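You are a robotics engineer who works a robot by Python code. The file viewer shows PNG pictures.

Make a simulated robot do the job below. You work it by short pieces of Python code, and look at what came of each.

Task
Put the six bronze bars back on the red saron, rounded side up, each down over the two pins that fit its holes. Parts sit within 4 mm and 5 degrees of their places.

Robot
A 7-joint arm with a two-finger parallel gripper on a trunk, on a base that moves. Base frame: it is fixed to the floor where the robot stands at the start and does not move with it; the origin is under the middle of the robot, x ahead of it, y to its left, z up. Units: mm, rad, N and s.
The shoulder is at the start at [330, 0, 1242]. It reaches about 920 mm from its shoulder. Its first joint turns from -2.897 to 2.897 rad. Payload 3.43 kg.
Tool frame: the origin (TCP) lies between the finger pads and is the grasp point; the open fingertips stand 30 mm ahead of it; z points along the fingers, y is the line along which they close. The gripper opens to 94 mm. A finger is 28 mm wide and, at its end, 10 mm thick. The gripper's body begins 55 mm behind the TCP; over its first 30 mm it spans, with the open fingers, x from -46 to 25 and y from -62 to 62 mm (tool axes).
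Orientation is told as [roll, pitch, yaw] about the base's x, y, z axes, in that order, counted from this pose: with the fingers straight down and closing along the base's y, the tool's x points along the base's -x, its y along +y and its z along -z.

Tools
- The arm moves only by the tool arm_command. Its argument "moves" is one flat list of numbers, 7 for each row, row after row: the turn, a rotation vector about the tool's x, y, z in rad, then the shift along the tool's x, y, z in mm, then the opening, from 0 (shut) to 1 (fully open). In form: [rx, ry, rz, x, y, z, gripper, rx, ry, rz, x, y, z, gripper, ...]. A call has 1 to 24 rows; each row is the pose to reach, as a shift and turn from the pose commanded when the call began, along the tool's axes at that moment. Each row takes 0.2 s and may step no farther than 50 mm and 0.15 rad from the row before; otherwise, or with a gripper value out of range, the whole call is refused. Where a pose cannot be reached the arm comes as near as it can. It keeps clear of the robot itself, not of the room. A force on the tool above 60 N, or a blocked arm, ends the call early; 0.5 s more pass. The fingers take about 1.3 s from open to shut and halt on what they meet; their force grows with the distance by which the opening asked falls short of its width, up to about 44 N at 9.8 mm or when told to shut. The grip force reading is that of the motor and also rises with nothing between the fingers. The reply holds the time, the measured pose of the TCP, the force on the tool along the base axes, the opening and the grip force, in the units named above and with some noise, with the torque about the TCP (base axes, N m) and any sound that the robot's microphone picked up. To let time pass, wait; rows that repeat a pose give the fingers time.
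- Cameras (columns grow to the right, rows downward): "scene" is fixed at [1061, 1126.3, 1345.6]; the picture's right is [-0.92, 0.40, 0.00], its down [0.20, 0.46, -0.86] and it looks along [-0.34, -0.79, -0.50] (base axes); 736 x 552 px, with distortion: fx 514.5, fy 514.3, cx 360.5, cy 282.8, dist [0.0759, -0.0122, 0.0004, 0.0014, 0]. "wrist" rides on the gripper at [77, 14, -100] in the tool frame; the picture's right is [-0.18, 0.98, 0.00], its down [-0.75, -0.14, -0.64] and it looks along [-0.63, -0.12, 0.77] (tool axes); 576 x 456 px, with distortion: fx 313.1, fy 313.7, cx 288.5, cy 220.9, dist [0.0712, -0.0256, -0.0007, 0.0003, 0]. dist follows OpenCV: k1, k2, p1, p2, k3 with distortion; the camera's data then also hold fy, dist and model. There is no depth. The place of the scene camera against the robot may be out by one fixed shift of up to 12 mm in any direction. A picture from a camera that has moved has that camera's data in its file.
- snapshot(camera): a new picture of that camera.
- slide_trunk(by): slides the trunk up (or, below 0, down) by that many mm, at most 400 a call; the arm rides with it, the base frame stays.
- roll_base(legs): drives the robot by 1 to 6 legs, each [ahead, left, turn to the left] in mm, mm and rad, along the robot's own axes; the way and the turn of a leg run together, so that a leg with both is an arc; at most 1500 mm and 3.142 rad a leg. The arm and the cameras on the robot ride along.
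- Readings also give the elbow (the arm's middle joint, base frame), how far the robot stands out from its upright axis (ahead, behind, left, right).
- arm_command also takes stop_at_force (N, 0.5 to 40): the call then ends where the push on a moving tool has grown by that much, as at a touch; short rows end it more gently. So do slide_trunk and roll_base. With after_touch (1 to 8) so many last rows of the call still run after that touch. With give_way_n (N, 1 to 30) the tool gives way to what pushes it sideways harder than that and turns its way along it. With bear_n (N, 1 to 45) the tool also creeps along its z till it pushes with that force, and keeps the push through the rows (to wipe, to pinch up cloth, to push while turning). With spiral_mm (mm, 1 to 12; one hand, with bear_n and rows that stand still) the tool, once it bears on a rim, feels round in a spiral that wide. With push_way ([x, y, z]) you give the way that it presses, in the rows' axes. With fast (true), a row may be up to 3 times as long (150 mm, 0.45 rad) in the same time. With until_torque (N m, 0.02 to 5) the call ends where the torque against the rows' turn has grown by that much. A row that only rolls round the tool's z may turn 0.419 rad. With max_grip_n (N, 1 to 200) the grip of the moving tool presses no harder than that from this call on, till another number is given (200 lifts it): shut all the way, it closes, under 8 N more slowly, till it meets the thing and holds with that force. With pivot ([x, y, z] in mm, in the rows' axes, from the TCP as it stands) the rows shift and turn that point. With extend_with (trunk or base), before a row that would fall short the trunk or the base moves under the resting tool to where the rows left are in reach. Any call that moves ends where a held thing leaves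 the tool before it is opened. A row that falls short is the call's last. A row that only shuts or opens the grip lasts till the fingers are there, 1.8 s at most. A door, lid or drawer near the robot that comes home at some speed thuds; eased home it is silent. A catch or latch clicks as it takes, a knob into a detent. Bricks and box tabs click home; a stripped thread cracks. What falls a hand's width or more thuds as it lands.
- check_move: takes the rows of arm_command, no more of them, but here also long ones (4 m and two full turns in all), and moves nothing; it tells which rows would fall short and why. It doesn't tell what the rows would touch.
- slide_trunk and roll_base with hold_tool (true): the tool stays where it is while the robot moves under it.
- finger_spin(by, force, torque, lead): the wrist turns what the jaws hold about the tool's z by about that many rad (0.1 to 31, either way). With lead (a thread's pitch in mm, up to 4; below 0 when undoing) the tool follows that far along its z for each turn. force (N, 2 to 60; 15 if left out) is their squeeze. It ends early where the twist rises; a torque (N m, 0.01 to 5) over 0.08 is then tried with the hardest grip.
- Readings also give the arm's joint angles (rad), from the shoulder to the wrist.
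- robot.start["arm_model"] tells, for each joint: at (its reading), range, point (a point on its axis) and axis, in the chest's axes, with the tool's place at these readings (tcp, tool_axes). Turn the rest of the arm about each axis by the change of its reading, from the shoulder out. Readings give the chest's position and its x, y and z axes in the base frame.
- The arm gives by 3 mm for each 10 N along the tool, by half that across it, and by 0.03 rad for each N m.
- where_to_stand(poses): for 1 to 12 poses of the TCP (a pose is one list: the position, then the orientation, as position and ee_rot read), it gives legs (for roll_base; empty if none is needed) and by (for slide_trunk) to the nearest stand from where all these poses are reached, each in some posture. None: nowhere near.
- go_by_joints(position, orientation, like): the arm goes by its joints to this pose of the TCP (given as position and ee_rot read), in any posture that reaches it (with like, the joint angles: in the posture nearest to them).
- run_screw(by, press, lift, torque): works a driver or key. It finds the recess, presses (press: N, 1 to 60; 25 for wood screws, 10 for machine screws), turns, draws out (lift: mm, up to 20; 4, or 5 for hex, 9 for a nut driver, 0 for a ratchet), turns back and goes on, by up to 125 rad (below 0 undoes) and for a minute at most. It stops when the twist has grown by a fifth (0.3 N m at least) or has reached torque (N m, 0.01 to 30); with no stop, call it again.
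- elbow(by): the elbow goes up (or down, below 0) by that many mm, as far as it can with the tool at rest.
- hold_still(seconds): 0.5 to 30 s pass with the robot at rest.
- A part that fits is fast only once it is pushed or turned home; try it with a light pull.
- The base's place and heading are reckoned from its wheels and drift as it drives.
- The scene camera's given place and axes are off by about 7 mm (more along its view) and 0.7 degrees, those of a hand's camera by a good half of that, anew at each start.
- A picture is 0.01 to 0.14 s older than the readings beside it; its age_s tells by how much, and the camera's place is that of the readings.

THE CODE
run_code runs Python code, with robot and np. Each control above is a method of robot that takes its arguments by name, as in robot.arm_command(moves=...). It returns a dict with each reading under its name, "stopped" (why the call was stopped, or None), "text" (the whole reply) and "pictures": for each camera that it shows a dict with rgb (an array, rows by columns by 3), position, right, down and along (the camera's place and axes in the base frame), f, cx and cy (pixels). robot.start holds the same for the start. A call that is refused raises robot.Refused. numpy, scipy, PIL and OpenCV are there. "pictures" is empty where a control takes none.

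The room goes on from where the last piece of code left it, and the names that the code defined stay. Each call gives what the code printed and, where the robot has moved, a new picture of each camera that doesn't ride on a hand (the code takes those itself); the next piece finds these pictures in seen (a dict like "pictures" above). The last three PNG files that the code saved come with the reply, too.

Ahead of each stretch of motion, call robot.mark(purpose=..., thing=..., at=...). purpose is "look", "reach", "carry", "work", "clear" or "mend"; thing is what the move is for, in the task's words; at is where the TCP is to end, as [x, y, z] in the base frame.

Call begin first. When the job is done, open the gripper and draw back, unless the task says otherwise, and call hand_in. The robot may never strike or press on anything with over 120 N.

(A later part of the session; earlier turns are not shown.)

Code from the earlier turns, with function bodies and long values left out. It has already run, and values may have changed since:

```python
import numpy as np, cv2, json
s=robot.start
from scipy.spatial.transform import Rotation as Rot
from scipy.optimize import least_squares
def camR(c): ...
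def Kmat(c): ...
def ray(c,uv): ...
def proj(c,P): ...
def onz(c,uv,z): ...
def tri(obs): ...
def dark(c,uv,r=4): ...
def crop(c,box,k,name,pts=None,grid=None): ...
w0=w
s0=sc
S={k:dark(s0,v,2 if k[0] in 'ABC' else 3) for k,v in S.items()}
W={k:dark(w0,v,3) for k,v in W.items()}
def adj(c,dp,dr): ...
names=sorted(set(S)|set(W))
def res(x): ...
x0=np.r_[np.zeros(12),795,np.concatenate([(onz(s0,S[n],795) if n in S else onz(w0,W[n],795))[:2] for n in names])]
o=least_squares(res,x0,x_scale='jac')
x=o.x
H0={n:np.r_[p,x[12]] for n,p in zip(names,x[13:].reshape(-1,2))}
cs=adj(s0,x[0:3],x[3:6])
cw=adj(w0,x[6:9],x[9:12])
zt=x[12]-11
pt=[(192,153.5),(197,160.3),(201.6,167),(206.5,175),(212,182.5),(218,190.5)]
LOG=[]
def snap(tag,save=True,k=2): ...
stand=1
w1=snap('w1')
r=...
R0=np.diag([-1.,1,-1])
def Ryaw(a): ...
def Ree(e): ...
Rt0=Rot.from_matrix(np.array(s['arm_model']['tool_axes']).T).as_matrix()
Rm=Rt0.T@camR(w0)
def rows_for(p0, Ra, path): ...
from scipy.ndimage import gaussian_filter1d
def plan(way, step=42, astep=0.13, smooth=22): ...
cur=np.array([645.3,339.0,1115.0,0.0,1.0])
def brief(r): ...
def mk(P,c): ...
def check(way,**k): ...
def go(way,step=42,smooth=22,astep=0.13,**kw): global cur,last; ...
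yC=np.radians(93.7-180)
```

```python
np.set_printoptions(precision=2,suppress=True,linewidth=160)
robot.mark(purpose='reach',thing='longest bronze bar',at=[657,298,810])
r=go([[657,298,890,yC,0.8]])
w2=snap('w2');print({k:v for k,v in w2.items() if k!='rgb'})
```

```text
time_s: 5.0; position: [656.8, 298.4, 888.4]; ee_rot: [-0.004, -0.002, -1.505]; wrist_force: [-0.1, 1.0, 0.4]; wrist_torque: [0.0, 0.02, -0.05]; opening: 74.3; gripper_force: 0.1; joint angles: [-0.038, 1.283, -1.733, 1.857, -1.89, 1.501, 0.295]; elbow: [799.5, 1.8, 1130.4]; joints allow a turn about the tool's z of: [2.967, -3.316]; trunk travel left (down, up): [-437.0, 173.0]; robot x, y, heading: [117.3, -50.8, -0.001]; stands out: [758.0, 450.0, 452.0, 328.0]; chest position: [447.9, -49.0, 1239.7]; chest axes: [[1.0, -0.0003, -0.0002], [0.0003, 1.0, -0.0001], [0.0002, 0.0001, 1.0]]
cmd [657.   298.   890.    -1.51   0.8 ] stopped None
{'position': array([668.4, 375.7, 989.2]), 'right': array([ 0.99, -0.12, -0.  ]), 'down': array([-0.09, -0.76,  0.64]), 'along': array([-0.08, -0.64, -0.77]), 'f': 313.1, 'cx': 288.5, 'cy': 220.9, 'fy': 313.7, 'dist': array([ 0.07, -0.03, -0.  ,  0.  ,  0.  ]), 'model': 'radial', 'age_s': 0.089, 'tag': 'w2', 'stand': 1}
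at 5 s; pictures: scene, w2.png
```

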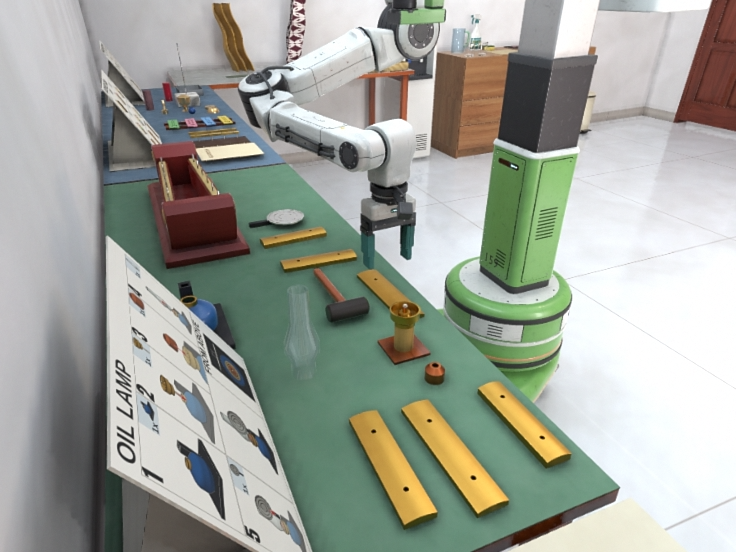

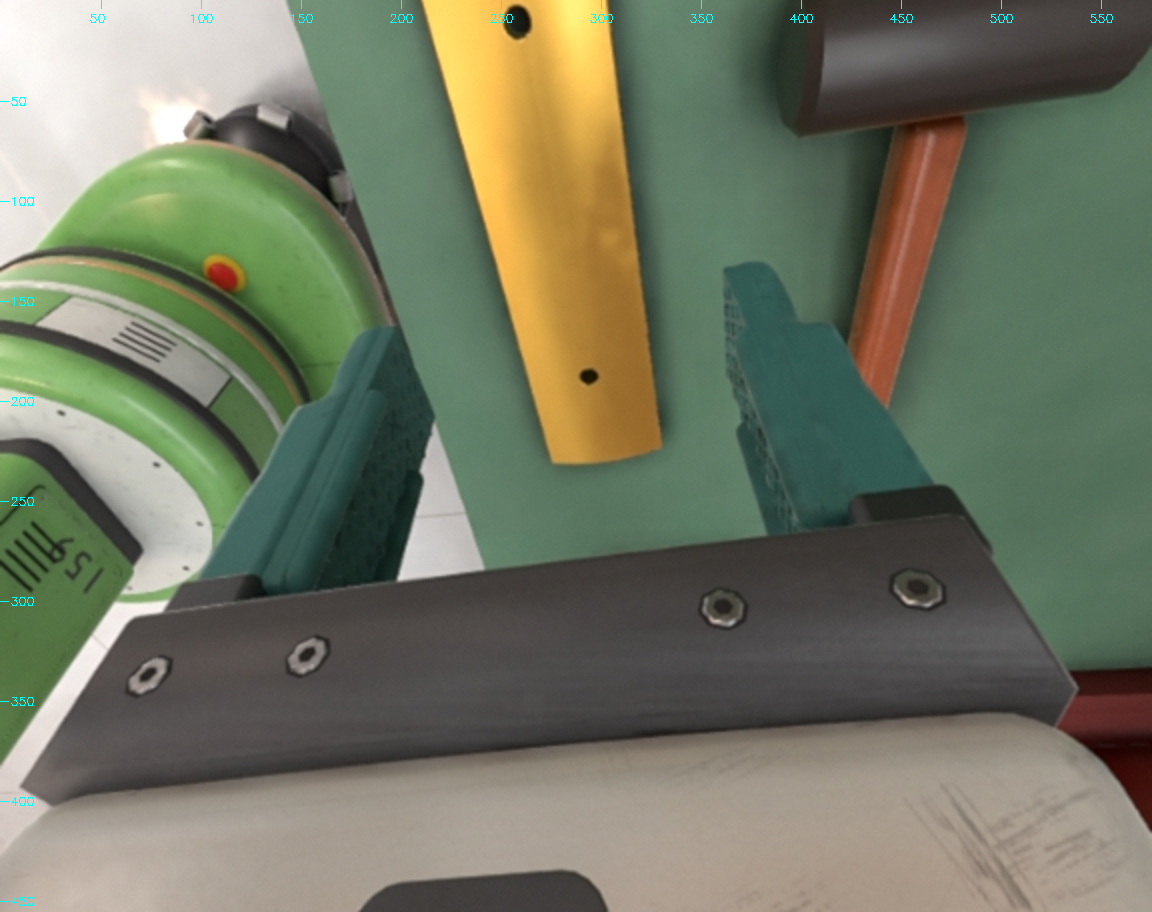

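```python
def hole(c,uv,r=7,ret=False):
    # centre of dark blob, half-level soft mask against local background
    g=c['rgb'].astype(float)[:,:,0]; Hh,Ww=g.shape
    u,v=uv
    for it in range(3):
        ui,vi=int(round(u)),int(round(v))
        u0,u1,v0,v1=max(ui-r,0),min(ui+r+1,Ww),max(vi-r,0),min(vi+r+1,Hh)
        p=g[v0:v1,u0:u1]; yy,xx=np.mgrid[v0:v1,u0:u1]
        lo=p.min(); bg=np.percentile(p,70)
        m=(p<lo+0.5*(bg-lo)).astype(np.uint8)
        n,lab=cv2.connectedComponents(m,connectivity=4)
        dd=np.where(m>0,(xx-u)**2+(yy-v)**2,1e9); l=lab.flat[dd.argmin()]
        mm=cv2.dilate((lab==l).astype(np.uint8),np.ones((3,3),np.uint8))
        wt=np.clip((lo+0.75*(bg-lo)-p)/(0.5*(bg-lo)),0,1)*mm
        u,v=(wt*xx).sum()/wt.sum(),(wt*yy).sum()/wt.sum()
    if ret: 
        C=np.cov(np.vstack([xx.ravel(),yy.ravel()]),aweights=wt.ravel()+1e-12,ddof=0); return np.array([u,v]),4*np.sqrt(np.linalg.eigvalsh(C))
    return np.array([u,v])
OBS=[] # (tag,name,uv,sigma)
CAM={'s0':s0,'w0':w0,'w1':w1,'w2':w2}
for n,u in S.items(): OBS.append(('s0',n,u,0.6))
for n,u in W.items(): OBS.append(('w0',n,hole(w0,u,4),0.4))
for n,u in {'C1':(212,69),'C2':(300,44),'B1':(119,115),'B2':(150,176.5),'A1':(27,146),'A2':(71.5,198),'E1':(546,86.5),'D1':(517,148)}.items(): OBS.append(('w1',n,hole(w1,u,5 if n[0]=='C' else 3),0.4))
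for n,u in {'C1':(294,188),'C2':(258,11)}.items(): OBS.append(('w2',n,hole(w2,u,12),0.4)); print(hole(w2,u,12,True))
FIX={} # known tool-frame points
EXTRA=[] # extra residual functions f(P)
PT={k:v.copy() for k,v in H0.items()}
REF=1
SOL={'m':np.zeros(6),'s':np.zeros(6),'pic':{},'st':{}}
def toolR(c): return camR(c)@Rm.T
def wcam(c,m=None,e=None,st=None):
    m=SOL['m'] if m is None else m
    e=SOL['pic'].get(c.get('tag'),np.zeros(6)) if e is None else e
    st=SOL['st'].get(c.get('stand'),np.zeros(3)) if st is None else st
    if '_R' not in c: c['_R']=camR(c)
    Rt=c['_R']@Rm.T
    p=np.array(c['position'])+Rt@m[:3]+e[:3]
    R=Rot.from_rotvec(e[3:]+Rt@m[3:]).as_matrix()@c['_R']
    Z=Rot.from_euler('z',st[2]).as_matrix(); o=np.array([400,0,0.])
    p=Z@(p-o)+o+[st[0],st[1],0];R=Z@R
    d={k:v for k,v in c.items() if k!='_R'}; d['position']=p; d['right'],d['down'],d['along']=R.T; d['RR']=R; return d
def fproj(c,R,P):
    q=(np.atleast_2d(P)-c['position'])@R; x=q[:,0]/q[:,2];y=q[:,1]/q[:,2];k1,k2,p1,p2,_=c['dist'];r2=x*x+y*y;k=1+k1*r2+k2*r2*r2
    return np.stack([c['f']*(x*k+2*p1*x*y+p2*(r2+2*x*x))+c['cx'],c['fy']*(y*k+p1*(r2+2*y*y)+2*p2*x*y)+c['cy']],1)
def BA(verbose=True,skip=()):
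    obs=[o for o in OBS if o[0] not in skip]
    tags=sorted({o[0] for o in obs if o[0][0]=='w'}); sts=sorted({CAM[t]['stand'] for t in tags}-{REF}); nm=sorted({o[1] for o in obs})
    by={t:[o for o in obs if o[0]==t] for t in {o[0] for o in obs}}
    by={t:([nm.index(o[1]) for o in L],np.array([o[2] for o in L],float),np.array([o[3] for o in L],float)[:,None]) for t,L in sorted(by.items())}
    P0=np.array([PT[n] for n in nm])
    def un(x):
        i=12; pic=dict(zip(tags,x[i:i+6*len(tags)].reshape(-1,6))); i+=6*len(tags)
        st=dict(zip(sts,x[i:i+3*len(sts)].reshape(-1,3))); i+=3*len(sts)
        return x[:6],x[6:12],pic,st,x[i:].reshape(-1,3)
    def res(x,det=False):
        m,sc_,pic,st,P=un(x)
        r=[m[:3]/2.5,m[3:]/0.004,sc_[:3]/8,sc_[3:]/0.008,(P-P0).ravel()/100]
        for e in pic.values(): r+= [e[:3]/0.7,e[3:]/0.001]
        for e in st.values(): r+=[e/[5,5,0.005]]
        D={}
        for t,(ix,uv,sg) in by.items():
            if t[0]=='s': c=adj(CAM[t],sc_[:3],sc_[3:]);R=np.array([c['right'],c['down'],c['along']]).T
            else: c=wcam(CAM[t],m,pic[t],st.get(CAM[t]['stand'],np.zeros(3)));R=c['RR']
            d=fproj(c,R,P[ix])-uv; D[t]={nm[i]:np.round(e,1).tolist() for i,e in zip(ix,d)}; r.append((d/sg).ravel())
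        Pd=dict(zip(nm,P))
        for f in EXTRA: r.append(np.atleast_1d(f(Pd,m)))
        return D if det else np.concatenate(r)
    x0=np.concatenate([SOL['m'],SOL['s']]+[SOL['pic'].get(t,np.zeros(6)) for t in tags]+[SOL['st'].get(t,np.zeros(3)) for t in sts]+[P0.ravel()])
    o=least_squares(res,x0,x_scale='jac',max_nfev=15)
    m,sc_,pic,st,P=un(o.x); SOL.update(m=m,s=sc_,pic=pic,st=st); PT.update(dict(zip(nm,P)))
    sd=np.sqrt(np.diag(np.linalg.inv(o.jac.T@o.jac))); sm,_,_,_,sP=un(sd)
    print('cost',round(o.cost,1),'mount',m[:3],m[3:]*57.3,'sd',sm[:3],sm[3:]*57.3,'scene',sc_[:3],sc_[3:]*57.3,'st',{k:v*[1,1,57.3] for k,v in st.items()})
    if verbose:
        for n,p,q in zip(nm,P,sP): print(n,p,q)
        for t,d in res(o.x,True).items(): print(t,pic[t]*[1,1,1,57.3,57.3,57.3] if t in pic else '',d)
def bars():
    for b in 'ABCDEF':
        d=PT[b+'2']-PT[b+'1'];print(b,(PT[b+'1']+PT[b+'2'])/2,round(np.linalg.norm(d),1),round(np.degrees(np.arctan2(d[1],d[0])),2))
EXTRA.append(lambda P,m: np.array([(P[b+'1'][2]-P[b+'2'][2])/0.2 for b in 'ABCDEF']+[(P[b+'1'][2]-P['C1'][2])/1.5 for b in 'ABDEF']))
BA();bars()
crop(w2,(150,110,430,300),5,'a.png',grid=10)
```

```text
(array([294.12, 187.72]), array([7.59, 9.11]))
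(array([258.33,  10.59]), array([13.51, 16.84]))
cost 6.8 mount [ 0.88  1.72 -0.39] [-0.15 -0.04 -0.05] sd [1.25 1.2  2.41] [0.16 0.19 0.19] scene [ 5.07 -6.11 -4.16] [ 0.03 -0.15  0.23] st {0: array([-0.07,  0.25, -0.01])}
A1 [711.23 -49.21 790.92] [1.79 3.13 3.57]
A2 [803.41 -44.4  790.92] [2.1  3.11 3.57]
B1 [690.66 101.7  791.3 ] [1.38 2.03 3.52]
B2 [790.57  99.38 791.33] [1.73 2.12 3.52]
C1 [658.12 243.28 790.17] [1.01 1.28 3.35]
C2 [651.34 354.99 790.17] [0.97 0.94 3.36]
D1 [843.27 640.05 789.95] [1.86 2.12 3.43]
D2 [845.04 742.2  789.93] [2.16 2.56 3.44]
E1 [759.9  652.07 789.21] [1.66 2.03 3.4 ]
E2 [757.57 759.51 789.19] [2.03 2.56 3.4 ]
F1 [634.65 653.98 792.05] [1.66 2.02 3.42]
F2 [633.47 741.23 792.05] [2.36 2.62 3.42]
s0  {'A1': [-0.0, 0.3], 'A2': [0.1, 0.0], 'B1': [0.3, -0.2], 'B2': [-0.8, 0.3], 'C1': [0.6, -0.7], 'D1': [0.1, 0.1], 'D2': [0.1, -0.1], 'E1': [-0.0, 0.0], 'E2': [-0.1, -0.2], 'F1': [-0.2, 0.3], 'F2': [-0.0, 0.0]}
w0 [-0.    0.    0.52  0.   -0.02 -0.  ] {'A1': [-0.1, -0.1], 'A2': [-0.0, -0.1], 'B1': [-0.1, 0.1], 'C1': [0.0, 0.2], 'C2': [0.0, 0.1], 'D2': [0.0, 0.1], 'E1': [0.1, -0.0], 'E2': [0.1, 0.0], 'F1': [-0.0, -0.1]}
w1 [-0.1   0.07 -0.43  0.01  0.01  0.  ] {'C1': [-0.0, 0.0], 'C2': [0.0, -0.1], 'B1': [0.0, 0.0], 'B2': [-0.0, -0.3], 'A1': [0.1, 0.0], 'A2': [0.0, 0.1], 'E1': [-0.1, -0.0], 'D1': [-0.0, 0.0]}
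w2 [ 0.06 -0.03 -0.06  0.   -0.    0.  ] {'C1': [0.0, -0.0], 'C2': [0.0, 0.0]}
A [757.32 -46.8  790.92] 92.3 2.99
B [740.62 100.54 791.32] 99.9 -1.33
C [654.73 299.14 790.17] 111.9 93.47
D [844.15 691.13 789.94] 102.2 89.01
E [758.74 705.79 789.2 ] 107.5 91.24
F [634.06 697.61 792.05] 87.3 90.77
at 5 s; pictures: a.png
```

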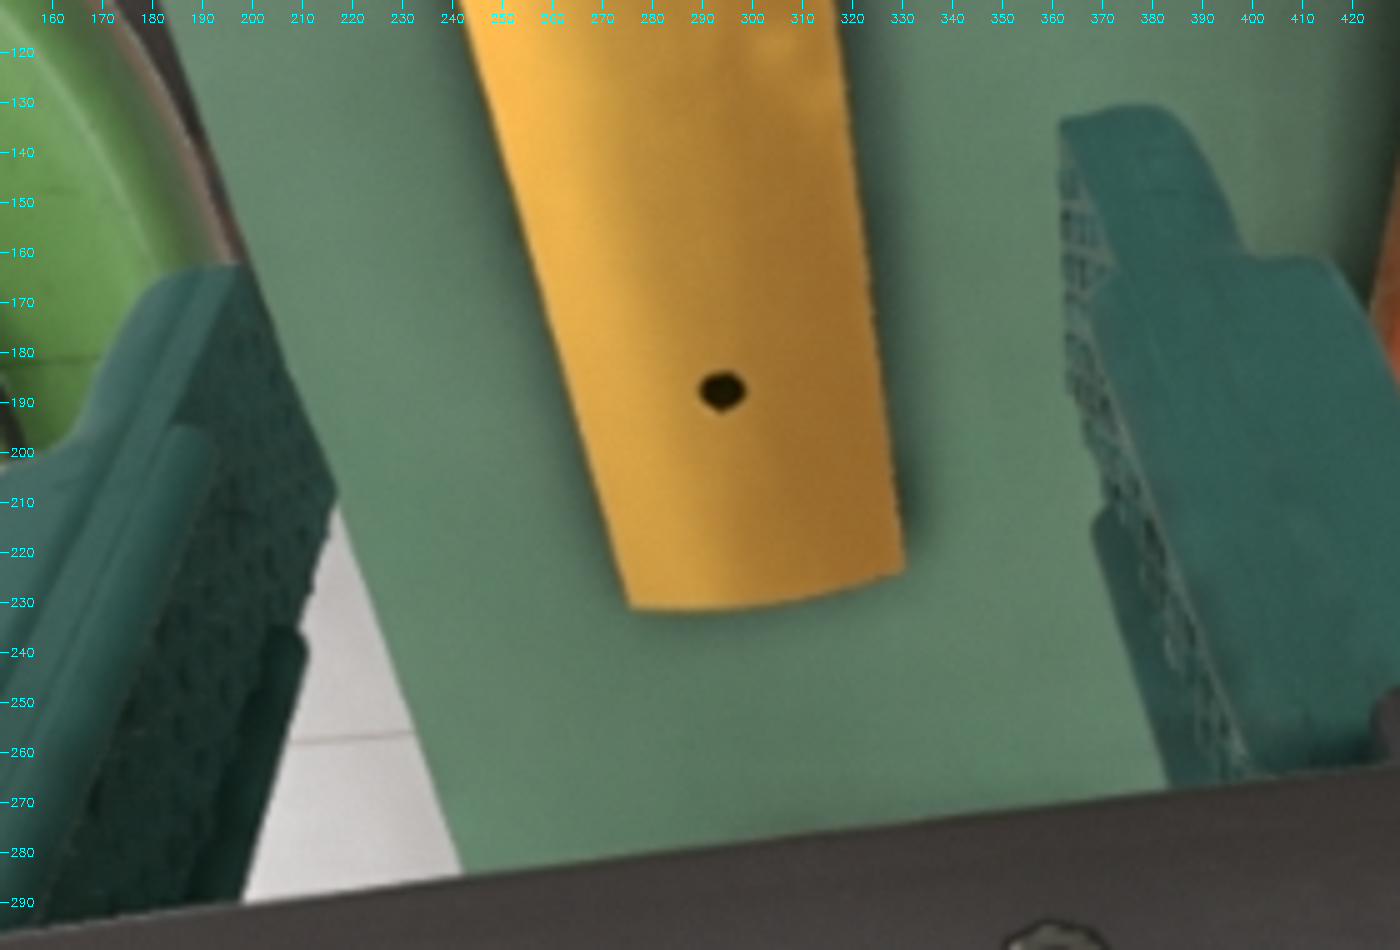

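```python
def tcam(m=None):
    m=SOL['m'] if m is None else m
    d={k:w0[k] for k in ('f','fy','cx','cy','dist')}; d['position']=np.array([77,14.3,-99.6])+m[:3]; R=Rot.from_rotvec(m[3:]).as_matrix()@Rm; d['right'],d['down'],d['along']=R.T; d['RR']=R; return d
for m in (np.zeros(6),SOL['m']):
    tc=tcam(m)
    print([onz(tc,u,30) for u in [(197.5,163),(361.5,133),(217,208),(178,167),(385,129.5),(199,211)]])
c=wcam(w2)
for z in (790,788,786): print(z,[onz(c,u,z) for u in [(275.5,231),(330.5,223.5)]])
c=wcam(w0)
crop(w0,(100,110,330,215),6,'a.png',grid=10)
crop(s0,(380,430,590,545),7,'b.png',grid=10)
crop(w1,(150,110,430,300),5,'c.png',grid=10)
```

```text
[array([ 12.8, -40.7,  30. ]), array([13.63, 34.61, 30.  ]), array([-13.88, -40.51,  30.  ]), array([ 12.39, -50.36,  30.  ]), array([13.28, 44.49, 30.  ]), array([-14.08, -50.34,  30.  ])]
[array([ 13.41, -38.69,  30.  ]), array([14.22, 36.81, 30.  ]), array([-13.34, -38.48,  30.  ]), array([ 13.01, -48.36,  30.  ]), array([13.86, 46.74, 30.  ]), array([-13.52, -48.32,  30.  ])]
790 [array([637.55, 201.12, 790.  ]), array([684.41, 203.98, 790.  ])]
788 [array([637.22, 199.36, 788.  ]), array([684.55, 202.25, 788.  ])]
786 [array([636.9, 197.6, 786. ]), array([684.7 , 200.52, 786.  ])]
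at 5 s; pictures: a.png, b.png, c.png
```

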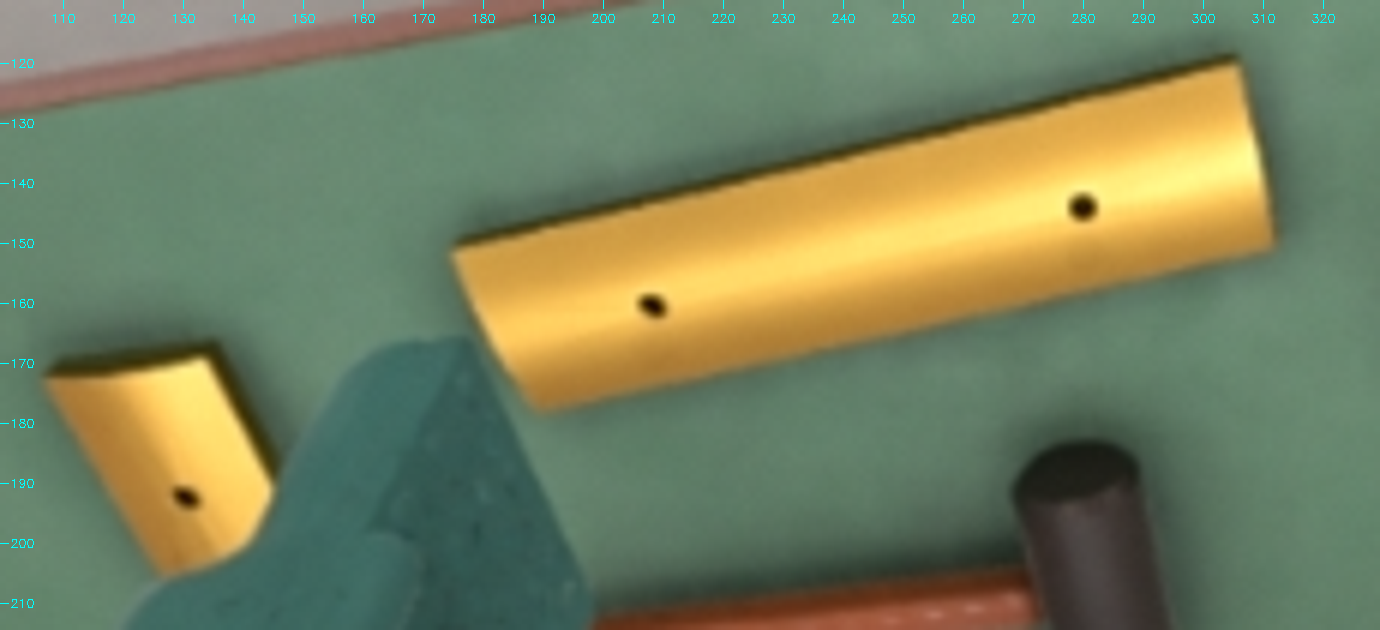

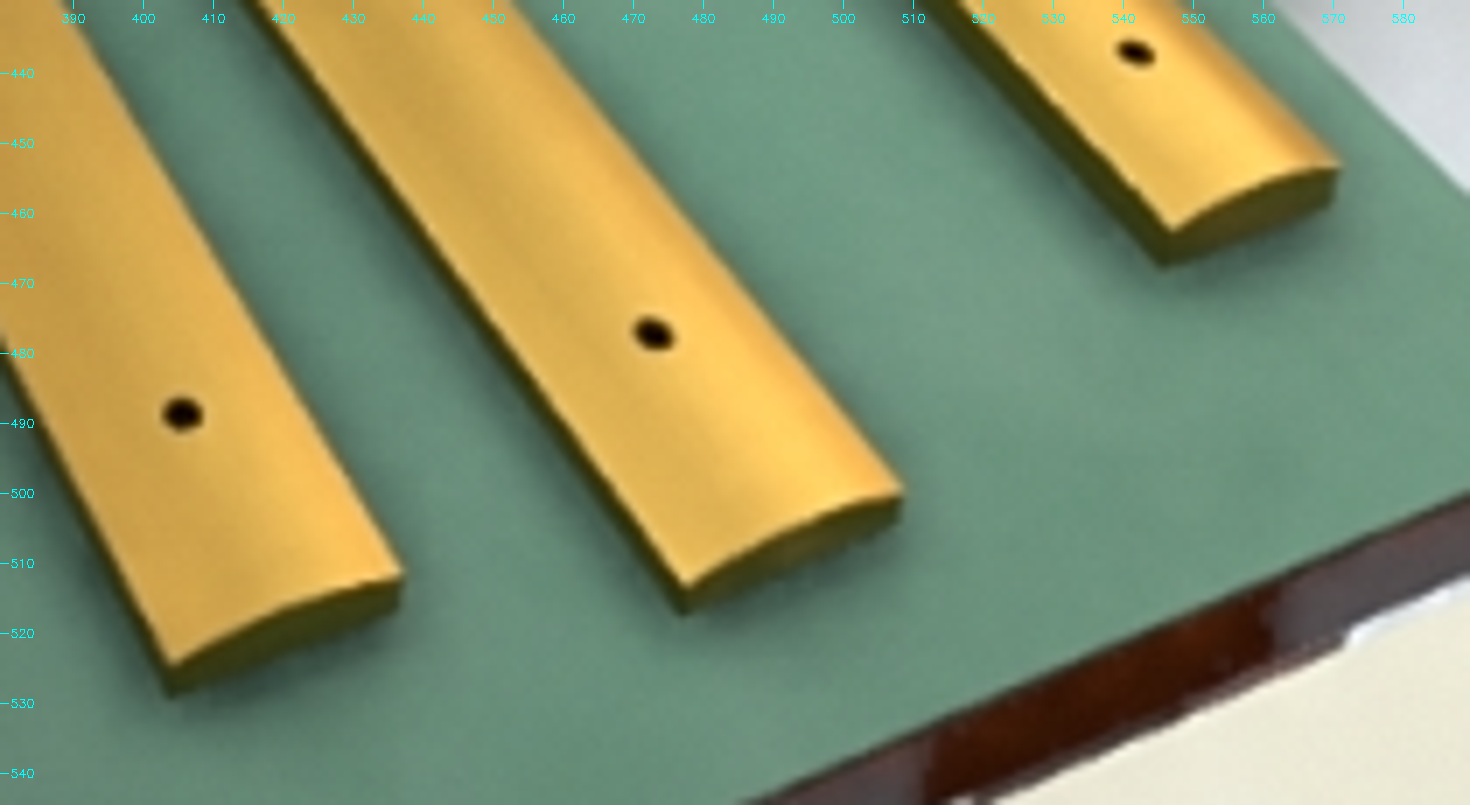

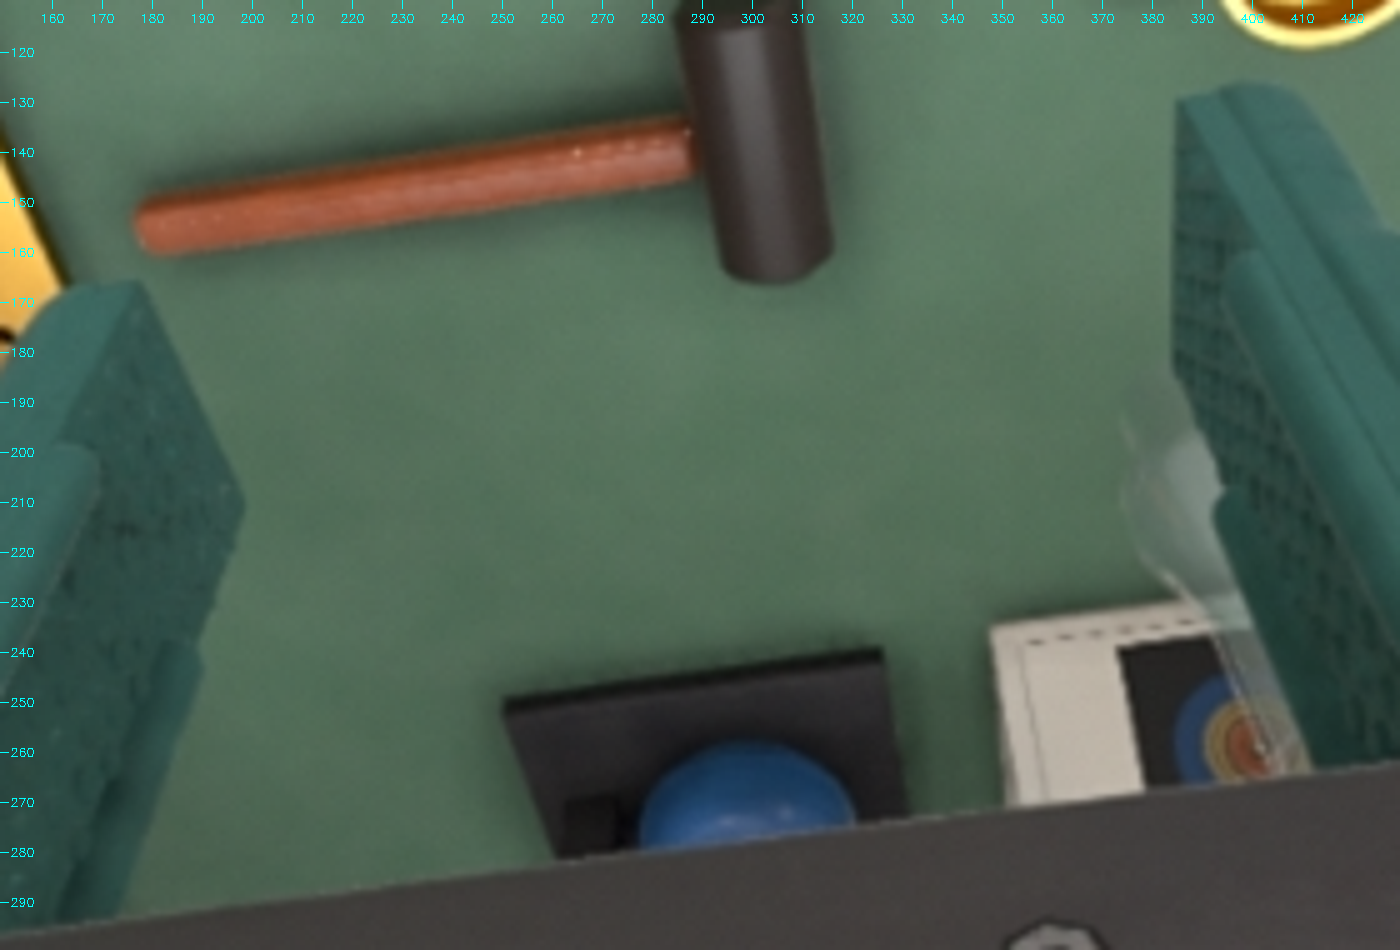

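```python
def fing(P,m):
    tc=tcam(m)
    Q=np.array([[13.4,-37.3,30],[13.4,37.3,30],[-13.4,-37.3,30],[13.4,-47.1,30],[13.4,47.1,30],[-13.4,-47.1,30],[-13.4,47.1,30]])
    uv=np.array([(197.5,162.5),(361.5,133),(217,208),(177.5,166),(385,129.7),(198.7,211),(384.3,182.5)])
    return ((fproj(tc,tc['RR'],Q)-uv)/1.2).ravel()
EXTRA.append(fing)
BA(False);bars();print(fing(None,SOL['m']))
cs=adj(s0,SOL['s'][:3],SOL['s'][3:])
def height(c,top,bot,zb):
    B=onz(c,bot,zb); o,d=ray(c,top); t=np.dot(B[:2]-o[:2],d[:2])/np.dot(d[:2],d[:2]); return (o+t*d)[2]-zb
print('side D,E,F',height(cs,(404,524.7),(404,529.2),779),height(cs,(477.7,513.5),(477,517.6),779),height(cs,(547,462.8),(545.7,467.8),779),'crown E',height(cs,(493.8,504.3),(492.6,510.7),779))
cC=(PT['C1']+PT['C2'])/2; d=PT['C2']-PT['C1']; yC=np.arctan2(d[1],d[0])-np.pi
r=go([[cC[0],cC[1],823,yC,0.7]])
w3=CAM['w3']=snap('w3')
def addholes(tag,names,r=None,sg=0.4):
    c=wcam(CAM[tag])
    for n in names:
        u=fproj(c,c['RR'],PT[n])[0]; dist=np.linalg.norm(PT[n]-c['position']); rr=r or int(max(3,7*313/dist*1.05))
        if not(3<u[0]<572 and 3<u[1]<452): print(n,'out');continue
        h,sz=hole(CAM[tag],u,rr,True); print(n,'pred',u,'got',h,sz); OBS.append((tag,n,h,sg))
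addholes('w3',['C1','C2']);BA();bars()
```

```text
cost 8.2 mount [-0.11  2.58  0.77] [-0.09  0.    0.  ] sd [0.56 0.5  0.6 ] [0.14 0.17 0.16] scene [ 5.23 -7.47 -5.36] [ 0.02 -0.19  0.21] st {0: array([ 0.  , -0.19, -0.01])}
A [757.71 -47.25 790.09] 92.3 2.97
B [741.07 100.26 790.48] 99.9 -1.36
C [655.35 298.87 789.31] 111.7 93.43
D [844.65 690.09 788.97] 102.0 88.99
E [759.39 704.83 788.26] 107.3 91.24
F [634.92 696.85 791.2 ] 87.1 90.75
[ 0.27 -0.11  0.11  0.87  0.12 -0.01  0.01 -0.26  0.01  0.07  0.2  -0.22 -0.15 -0.2 ]
side D,E,F 8.09994055001755 7.520178588334261 9.520677394382233 crown E 11.745921510649964
time_s: 6.2; position: [654.0, 299.0, 822.1]; ee_rot: [-0.004, -0.004, -1.505]; wrist_force: [-0.8, -0.9, 0.7]; wrist_torque: [0.0, -0.01, -0.01]; opening: 66.8; gripper_force: 0.0; joint angles: [-0.051, 1.197, -1.831, 1.761, -1.986, 1.405, 0.26]; elbow: [788.6, 5.1, 1095.8]; joints allow a turn about the tool's z of: [3.316, -3.316]; trunk travel left (down, up): [-437.0, 173.0]; robot x, y, heading: [117.4, -50.8, -0.001]; stands out: [746.0, 450.0, 453.0, 328.0]; chest position: [447.9, -49.0, 1239.7]; chest axes: [[1.0, -0.0003, -0.0002], [0.0003, 1.0, -0.0001], [0.0002, 0.0001, 1.0]]
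cmd [655.35 298.87 823.    -1.51   0.7 ] stopped None
C1 pred [301.52 253.28] got [299.37 252.41] [ 8.22 11.56]
C2 pred [254.2   39.78] got [251.18  39.79] [19.56 23.15]
cost 9.1 mount [-0.24  2.68  0.61] [-0.06  0.08  0.02] sd [0.54 0.48 0.59] [0.13 0.15 0.16] scene [ 5.23 -6.41 -5.46] [ 0.02 -0.19  0.2 ] st {0: array([-0.5 , -0.01, -0.02])}
A1 [711.13 -50.63 789.14] [1.34 2.55 1.93]
A2 [803.42 -45.74 789.14] [1.54 2.55 1.94]
B1 [690.62 100.83 789.54] [0.98 1.67 1.86]
B2 [790.63  98.52 789.57] [1.25 1.78 1.86]
C1 [658.11 242.8  788.38] [0.57 1.05 1.54]
C2 [651.46 354.61 788.38] [0.56 0.57 1.55]
D1 [843.48 639.37 788.  ] [1.49 1.45 1.82]
D2 [845.25 741.47 787.98] [1.8  1.76 1.83]
E1 [760.18 651.56 787.35] [1.35 1.32 1.76]
E2 [757.85 758.92 787.32] [1.72 1.72 1.77]
F1 [634.97 653.72 790.35] [1.39 1.33 1.77]
F2 [633.85 740.94 790.35] [2.12 1.94 1.78]
s0  {'A1': [-0.1, 0.2], 'A2': [0.0, 0.0], 'B1': [0.3, -0.2], 'B2': [-0.8, 0.3], 'C1': [0.7, -0.6], 'D1': [0.1, 0.2], 'D2': [0.1, -0.1], 'E1': [-0.0, 0.1], 'E2': [-0.2, -0.2], 'F1': [-0.2, 0.4], 'F2': [-0.0, -0.0]}
w0 [-0.01 -0.    0.55  0.01 -0.02 -0.  ] {'A1': [-0.1, -0.1], 'A2': [-0.0, -0.1], 'B1': [-0.0, 0.1], 'C1': [0.0, 0.1], 'C2': [-0.0, 0.1], 'D2': [0.0, 0.1], 'E1': [0.0, 0.0], 'E2': [0.1, 0.0], 'F1': [-0.1, -0.1]}
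w1 [-0.28 -0.25 -0.49 -0.01  0.03 -0.  ] {'C1': [-0.0, 0.0], 'C2': [-0.1, -0.1], 'B1': [0.0, 0.0], 'B2': [-0.0, -0.3], 'A1': [0.1, 0.0], 'A2': [0.0, 0.1], 'E1': [-0.1, -0.0], 'D1': [-0.1, 0.0]}
w2 [-0.37  0.28 -0.24  0.01  0.01 -0.  ] {'C1': [-0.1, -0.1], 'C2': [-0.0, 0.0]}
w3 [ 0.62  0.02  0.22 -0.   -0.01  0.01] {'C1': [0.1, 0.1], 'C2': [0.0, -0.0]}
A [757.27 -48.18 789.14] 92.4 3.03
B [740.63  99.68 789.55] 100.0 -1.33
C [654.78 298.71 788.38] 112.0 93.41
D [844.37 690.42 787.99] 102.1 89.0
E [759.02 705.24 787.34] 107.4 91.24
F [634.41 697.33 790.35] 87.2 90.74
at 6 s; pictures: scene, w3.png
```

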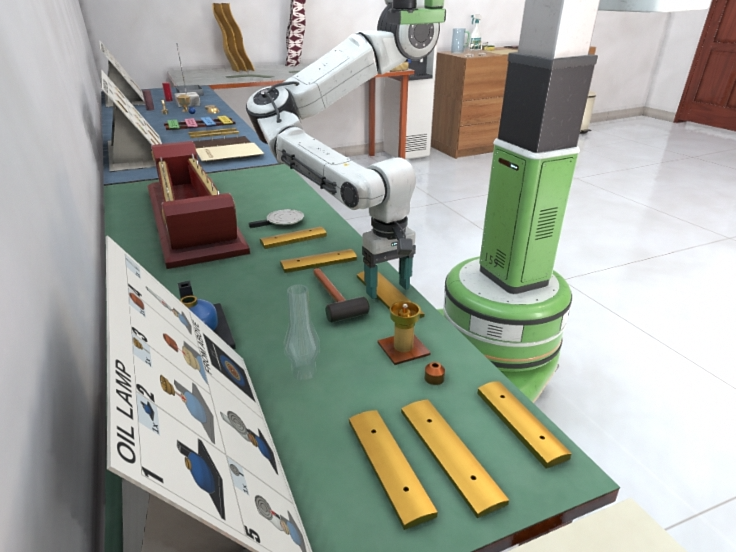

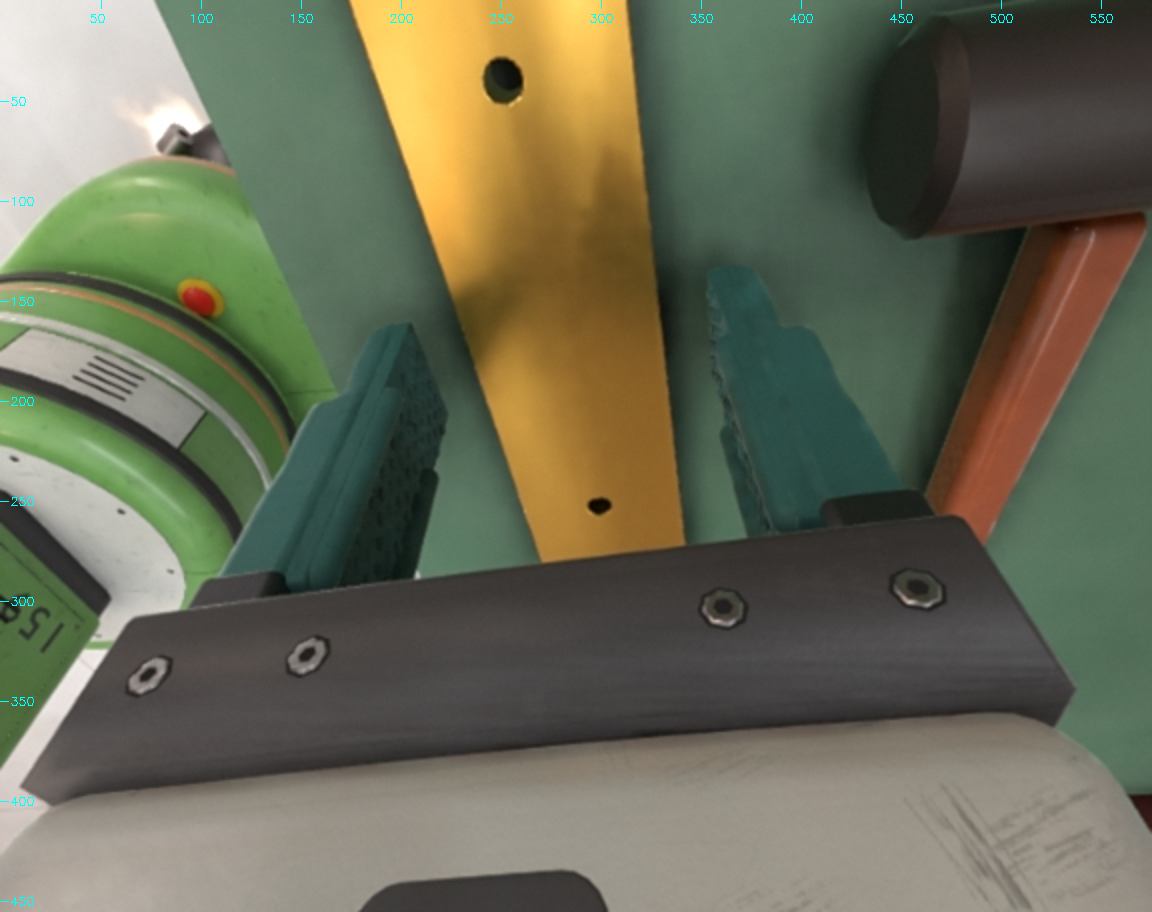

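```python
def toolpose(c):
    cc=wcam(c); tc=tcam(); Rt=cc['RR']@tc['RR'].T; return cc['position']-Rt@tc['position'],Rt
def eul(Rt): return Rot.from_matrix(Rt@R0.T).as_euler('xyz')
p,Rt=toolpose(w3);print(p,eul(Rt)*57.3,[(PT[n]-p)@Rt for n in('C1','C2')])
r=go([[cur[0],cur[1]-0.3,cur[2]-14,cur[3],0.65]],step=8,stop_at_force=4)
def grip(g,n=1,**kw):
    global last
    r=robot.arm_command(moves=[0,0,0,0,0,0,float(g)]*n,**kw);cur[4]=g;last=r;print(r['text'].replace('\n','; '));return r
if r['stopped'] is None:
    r=grip(0)
w4=CAM['w4']=snap('w4')
```

```text
[655.91 299.05 820.9 ] [ -0.4   -0.21 -86.33] [array([-56.15,  -1.18,  32.74]), array([55.85, -0.66, 32.32])]
time_s: 7.9; position: [655.3, 299.4, 810.3]; ee_rot: [-0.001, 0.005, -1.514]; wrist_force: [-0.9, -0.6, 2.0]; wrist_torque: [0.0, -0.04, 0.0]; opening: 61.0; gripper_force: 0.0; joint angles: [-0.049, 1.182, -1.847, 1.749, -2.009, 1.386, 0.264]; elbow: [788.3, 3.5, 1088.3]; joints allow a turn about the tool's z of: [3.316, -3.316]; trunk travel left (down, up): [-436.0, 174.0]; robot x, y, heading: [117.3, -50.8, -0.001]; stands out: [744.0, 450.0, 452.0, 328.0]; chest position: [447.8, -49.0, 1239.7]; chest axes: [[1.0, -0.0003, -0.0002], [0.0003, 1.0, -0.0001], [0.0002, 0.0001, 1.0]]; stopped in row 4: the force on the tool changed by as much as was asked; the commanded pose now lies on the row's line, as far along as the tool got
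cmd [655.35 298.57 809.    -1.51   0.65] stopped stopped in row 4: the force on the tool changed by as much as was asked; the commanded pose now lies on the row's line, as far along as the tool got
at 8 s; pictures: scene, w4.png
```

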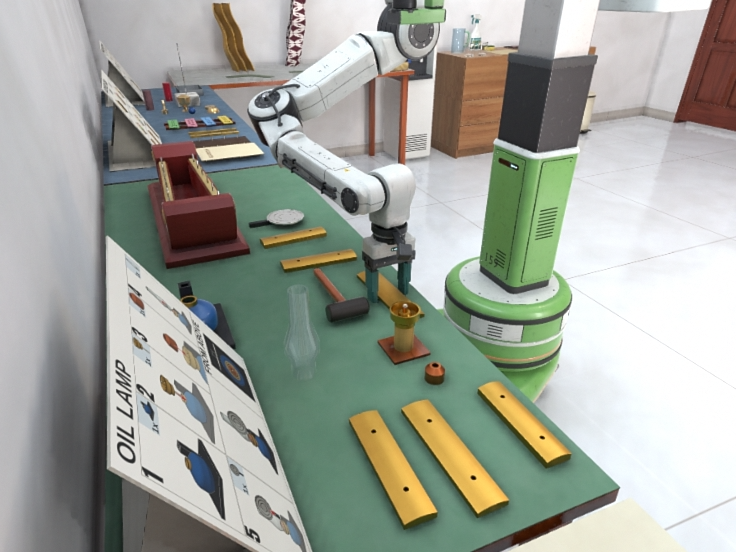

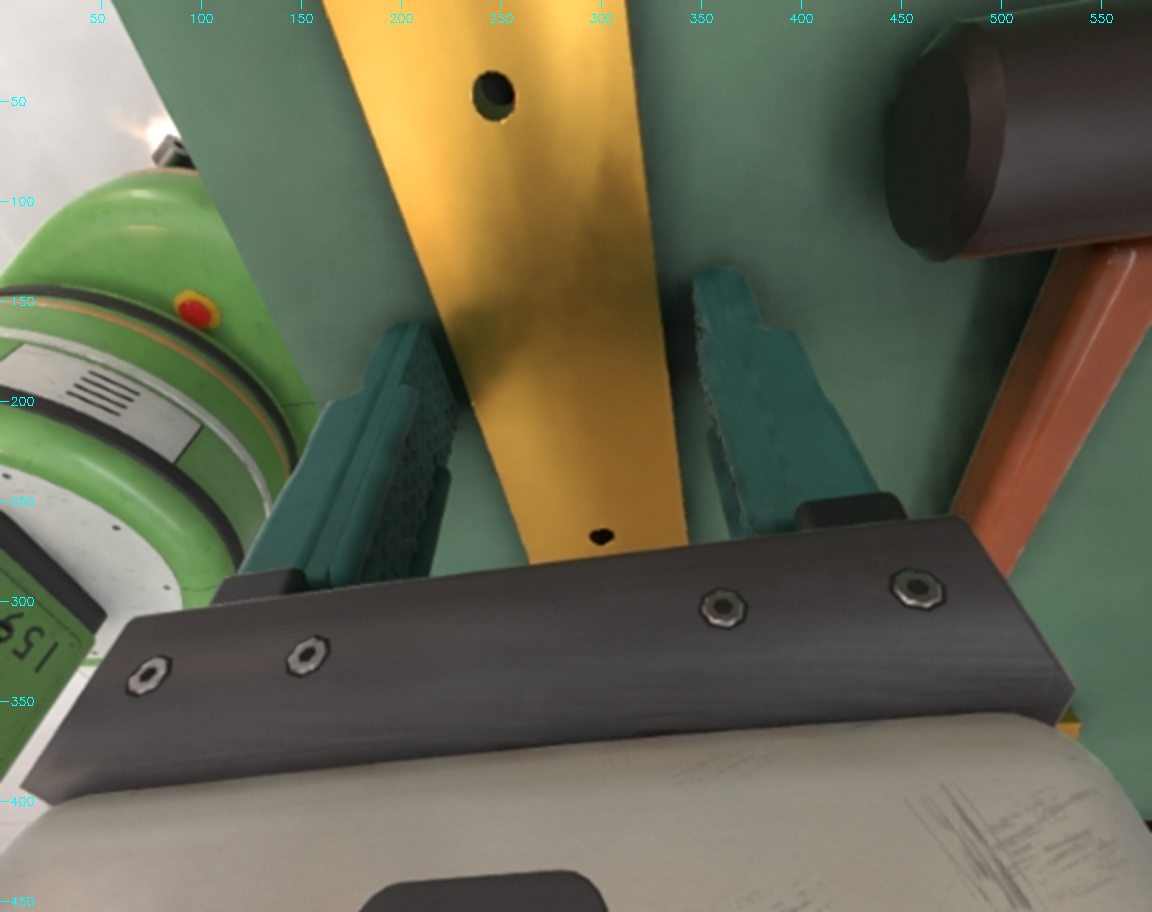

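```python
addholes('w4',['C1','C2']);BA(False)
p,Rt=toolpose(w4);print(p,eul(Rt)*57.3,[(PT[n]-p)@Rt for n in('C1','C2')])
cur[2]=810.3
r=robot.arm_command(moves=[0,0,0,0,0,-1.0,0.58, 0,0,0,0,0,-1.0,0.0]);cur[2]+=1;cur[4]=0;print(r['text'].replace('\n','; '))
w5=CAM['w5']=snap('w5')
def inhand(c,L,guess_z=20,verbose=True):
    # the two holes in the tool frame, given their spacing L and a level bar
    tc=tcam(); U=fproj(tc,tc['RR'],np.array([[L/2,0,guess_z],[-L/2,0,guess_z]]))
    h1=hole(c,U[0],20); 
    c2=dict(c); a=c['rgb'].copy(); yy,xx=np.mgrid[0:456,0:576]; body=yy>(281.0-(xx-262)*0.118)-1.5; a[body]=a[int(U[1][1])-12,int(U[1][0])]; c2['rgb']=a
    h2=hole(c2,U[1],10)
    from scipy.optimize import brentq
    z=brentq(lambda z:np.linalg.norm(onz(tc,h1,z)-onz(tc,h2,z))-L,-20,80)
    A,B=onz(tc,h1,z),onz(tc,h2,z)
    if verbose: print('px',h1,h2,'tool',A,B)
    return A,B
inhand(w4,112);inhand(w5,112)
```

```text
C1 pred [303.6  268.04] got [300.46 267.8 ] [ 7.96 12.2 ]
C2 pred [251.21  48.68] got [246.5   47.53] [20.83 24.89]
cost 11.1 mount [-0.37  2.73  0.51] [-0.06  0.14  0.02] sd [0.53 0.48 0.58] [0.13 0.15 0.16] scene [ 4.73 -6.62 -5.68] [ 0.02 -0.19  0.2 ] st {0: array([-0.63,  0.17, -0.02])}
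[655.35 299.14 809.29] [ -0.08   0.14 -86.88] [array([-56.26,  -0.82,  20.78]), array([55.74, -1.29, 21.07])]
time_s: 9.2; position: [654.9, 300.0, 811.3]; ee_rot: [-0.001, 0.005, -1.512]; wrist_force: [-0.3, -1.3, -0.2]; wrist_torque: [0.44, -0.1, 0.05]; opening: 47.9; gripper_force: 43.9; joint angles: [-0.047, 1.183, -1.845, 1.749, -2.007, 1.386, 0.262]; elbow: [782.5, 2.1, 1092.1]; joints allow a turn about the tool's z of: [3.316, -3.316]; trunk travel left (down, up): [-436.0, 174.0]; robot x, y, heading: [117.4, -50.8, -0.001]; stands out: [744.0, 450.0, 452.0, 328.0]; chest position: [447.9, -49.0, 1239.7]; chest axes: [[1.0, -0.0004, -0.0002], [0.0004, 1.0, -0.0001], [0.0002, 0.0001, 1.0]]
px [246.5   47.53] [300.46 267.8 ] tool [55.81 -1.23 20.71] [-56.19  -0.93  20.71]
px [250.11  46.86] [301.6  266.75] tool [55.64 -0.1  21.54] [-56.36  -0.27  21.54]
at 9 s; pictures: scene, w5.png
```

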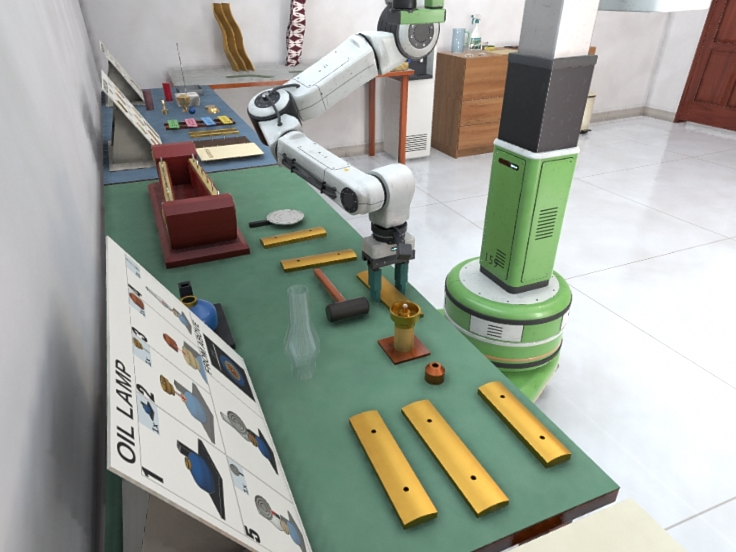

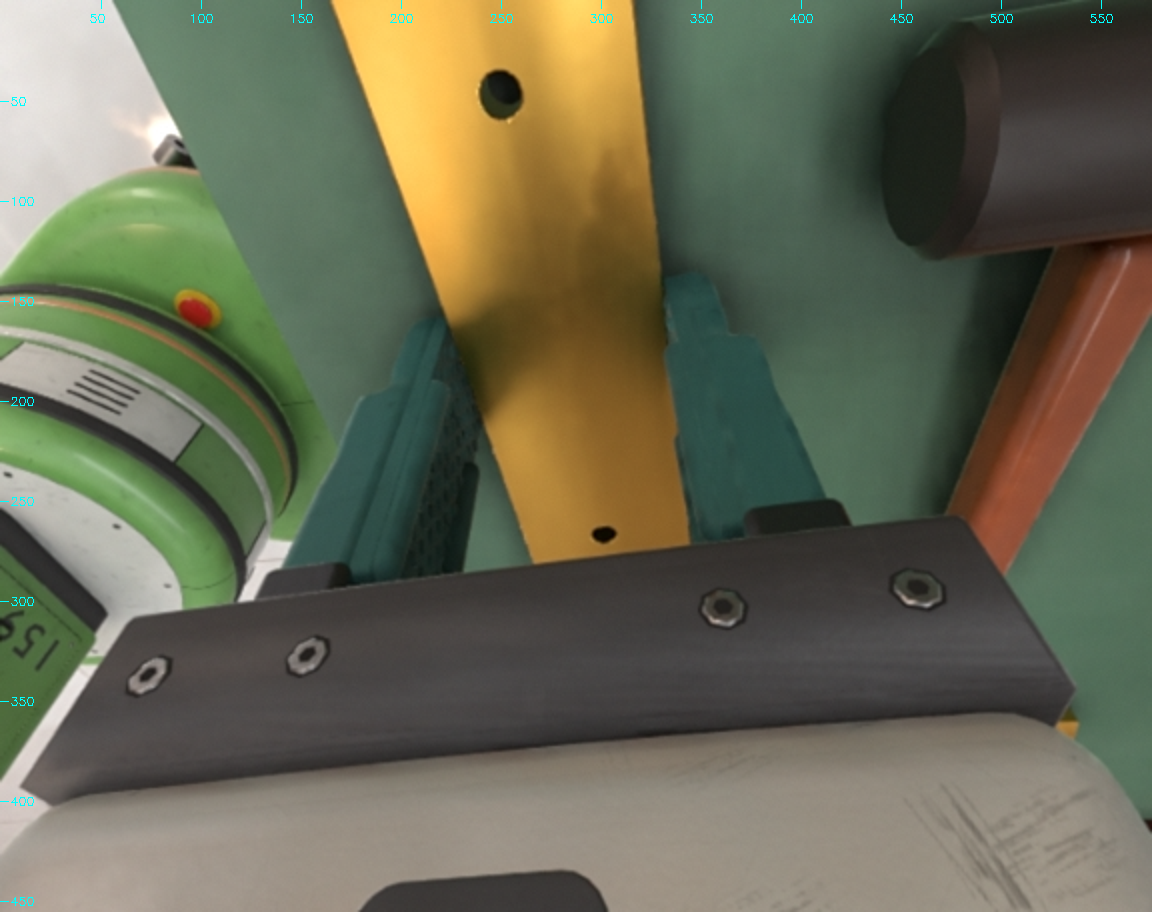

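```python
crop(w1,(0,270,90,370),10,'a.png',grid=10)
crop(w0,(0,310,70,390),10,'b.png',grid=10)
cs=adj(s0,SOL['s'][:3],SOL['s'][3:])
print('n1',tri([(cs,(218,190.5)),(wcam(w1),(33,304.5))]))
print('n2',tri([(cs,(212,182.5)),(wcam(w0),(19.5,351))]))
for z in (895,900,905,910): print(z,[onz(cs,p,z)[:2] for p in pt],onz(cs,(160.5,156.5),z)[:2],onz(wcam(w1),(4,347),z)[:2],'block',[onz(cs,p,z)[:2] for p in [(162,202),(229,193)]])
print([onz(cs,p,780) for p in [(166.5,267.5),(249.5,253)]],[onz(cs,p,805) for p in [(171.5,249),(236.5,237.5)]], height(cs,(233.5,206),(236.5,237.5),805))
```

```text
n1 (array([ 915.09, -119.16,  902.76]), [0.8160875370765182, 0.81608753707647])
n2 (array([ 918.16, -188.73,  901.35]), [1.2465284897900288, 1.24652848978992])
895 [array([ 927.77, -485.92]), array([ 923.93, -411.58]), array([ 921.22, -343.77]), array([ 919.66, -269.28]), array([ 916.17, -203.78]), array([ 912.42, -138.77])] [1015.53 -487.66] [1030.38 -270.35] block [array([1044.55, -110.12]), array([ 890.98, -110.99])]
900 [array([ 929.32, -467.88]), array([ 925.52, -394.37]), array([ 922.85, -327.32]), array([ 921.3 , -253.67]), array([ 917.85, -188.9 ]), array([ 914.14, -124.63])] [1016.09 -469.6 ] [1023.12 -260.51] block [array([1044.79,  -96.3 ]), array([892.94, -97.15])]
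905 [array([ 930.87, -449.83]), array([ 927.11, -377.17]), array([ 924.47, -310.87]), array([ 922.94, -238.06]), array([ 919.53, -174.03]), array([ 915.86, -110.49])] [1016.66 -451.54] [1015.86 -250.68] block [array([1045.03,  -82.48]), array([894.9 , -83.32])]
910 [array([ 932.42, -431.79]), array([ 928.71, -359.96]), array([ 926.09, -294.43]), array([ 924.58, -222.45]), array([ 921.21, -159.16]), array([917.58, -96.35])] [1017.22 -433.47] [1008.61 -240.84] block [array([1045.27,  -68.66]), array([896.87, -69.49])]
[array([1066.1,   -2.8,  780. ]), array([878.7,  -1.4, 780. ])] [array([1047.04,  -41.98,  805.  ]), array([897.45, -46.1 , 805.  ])] 80.85929162055572
at 9 s; pictures: a.png, b.png
```

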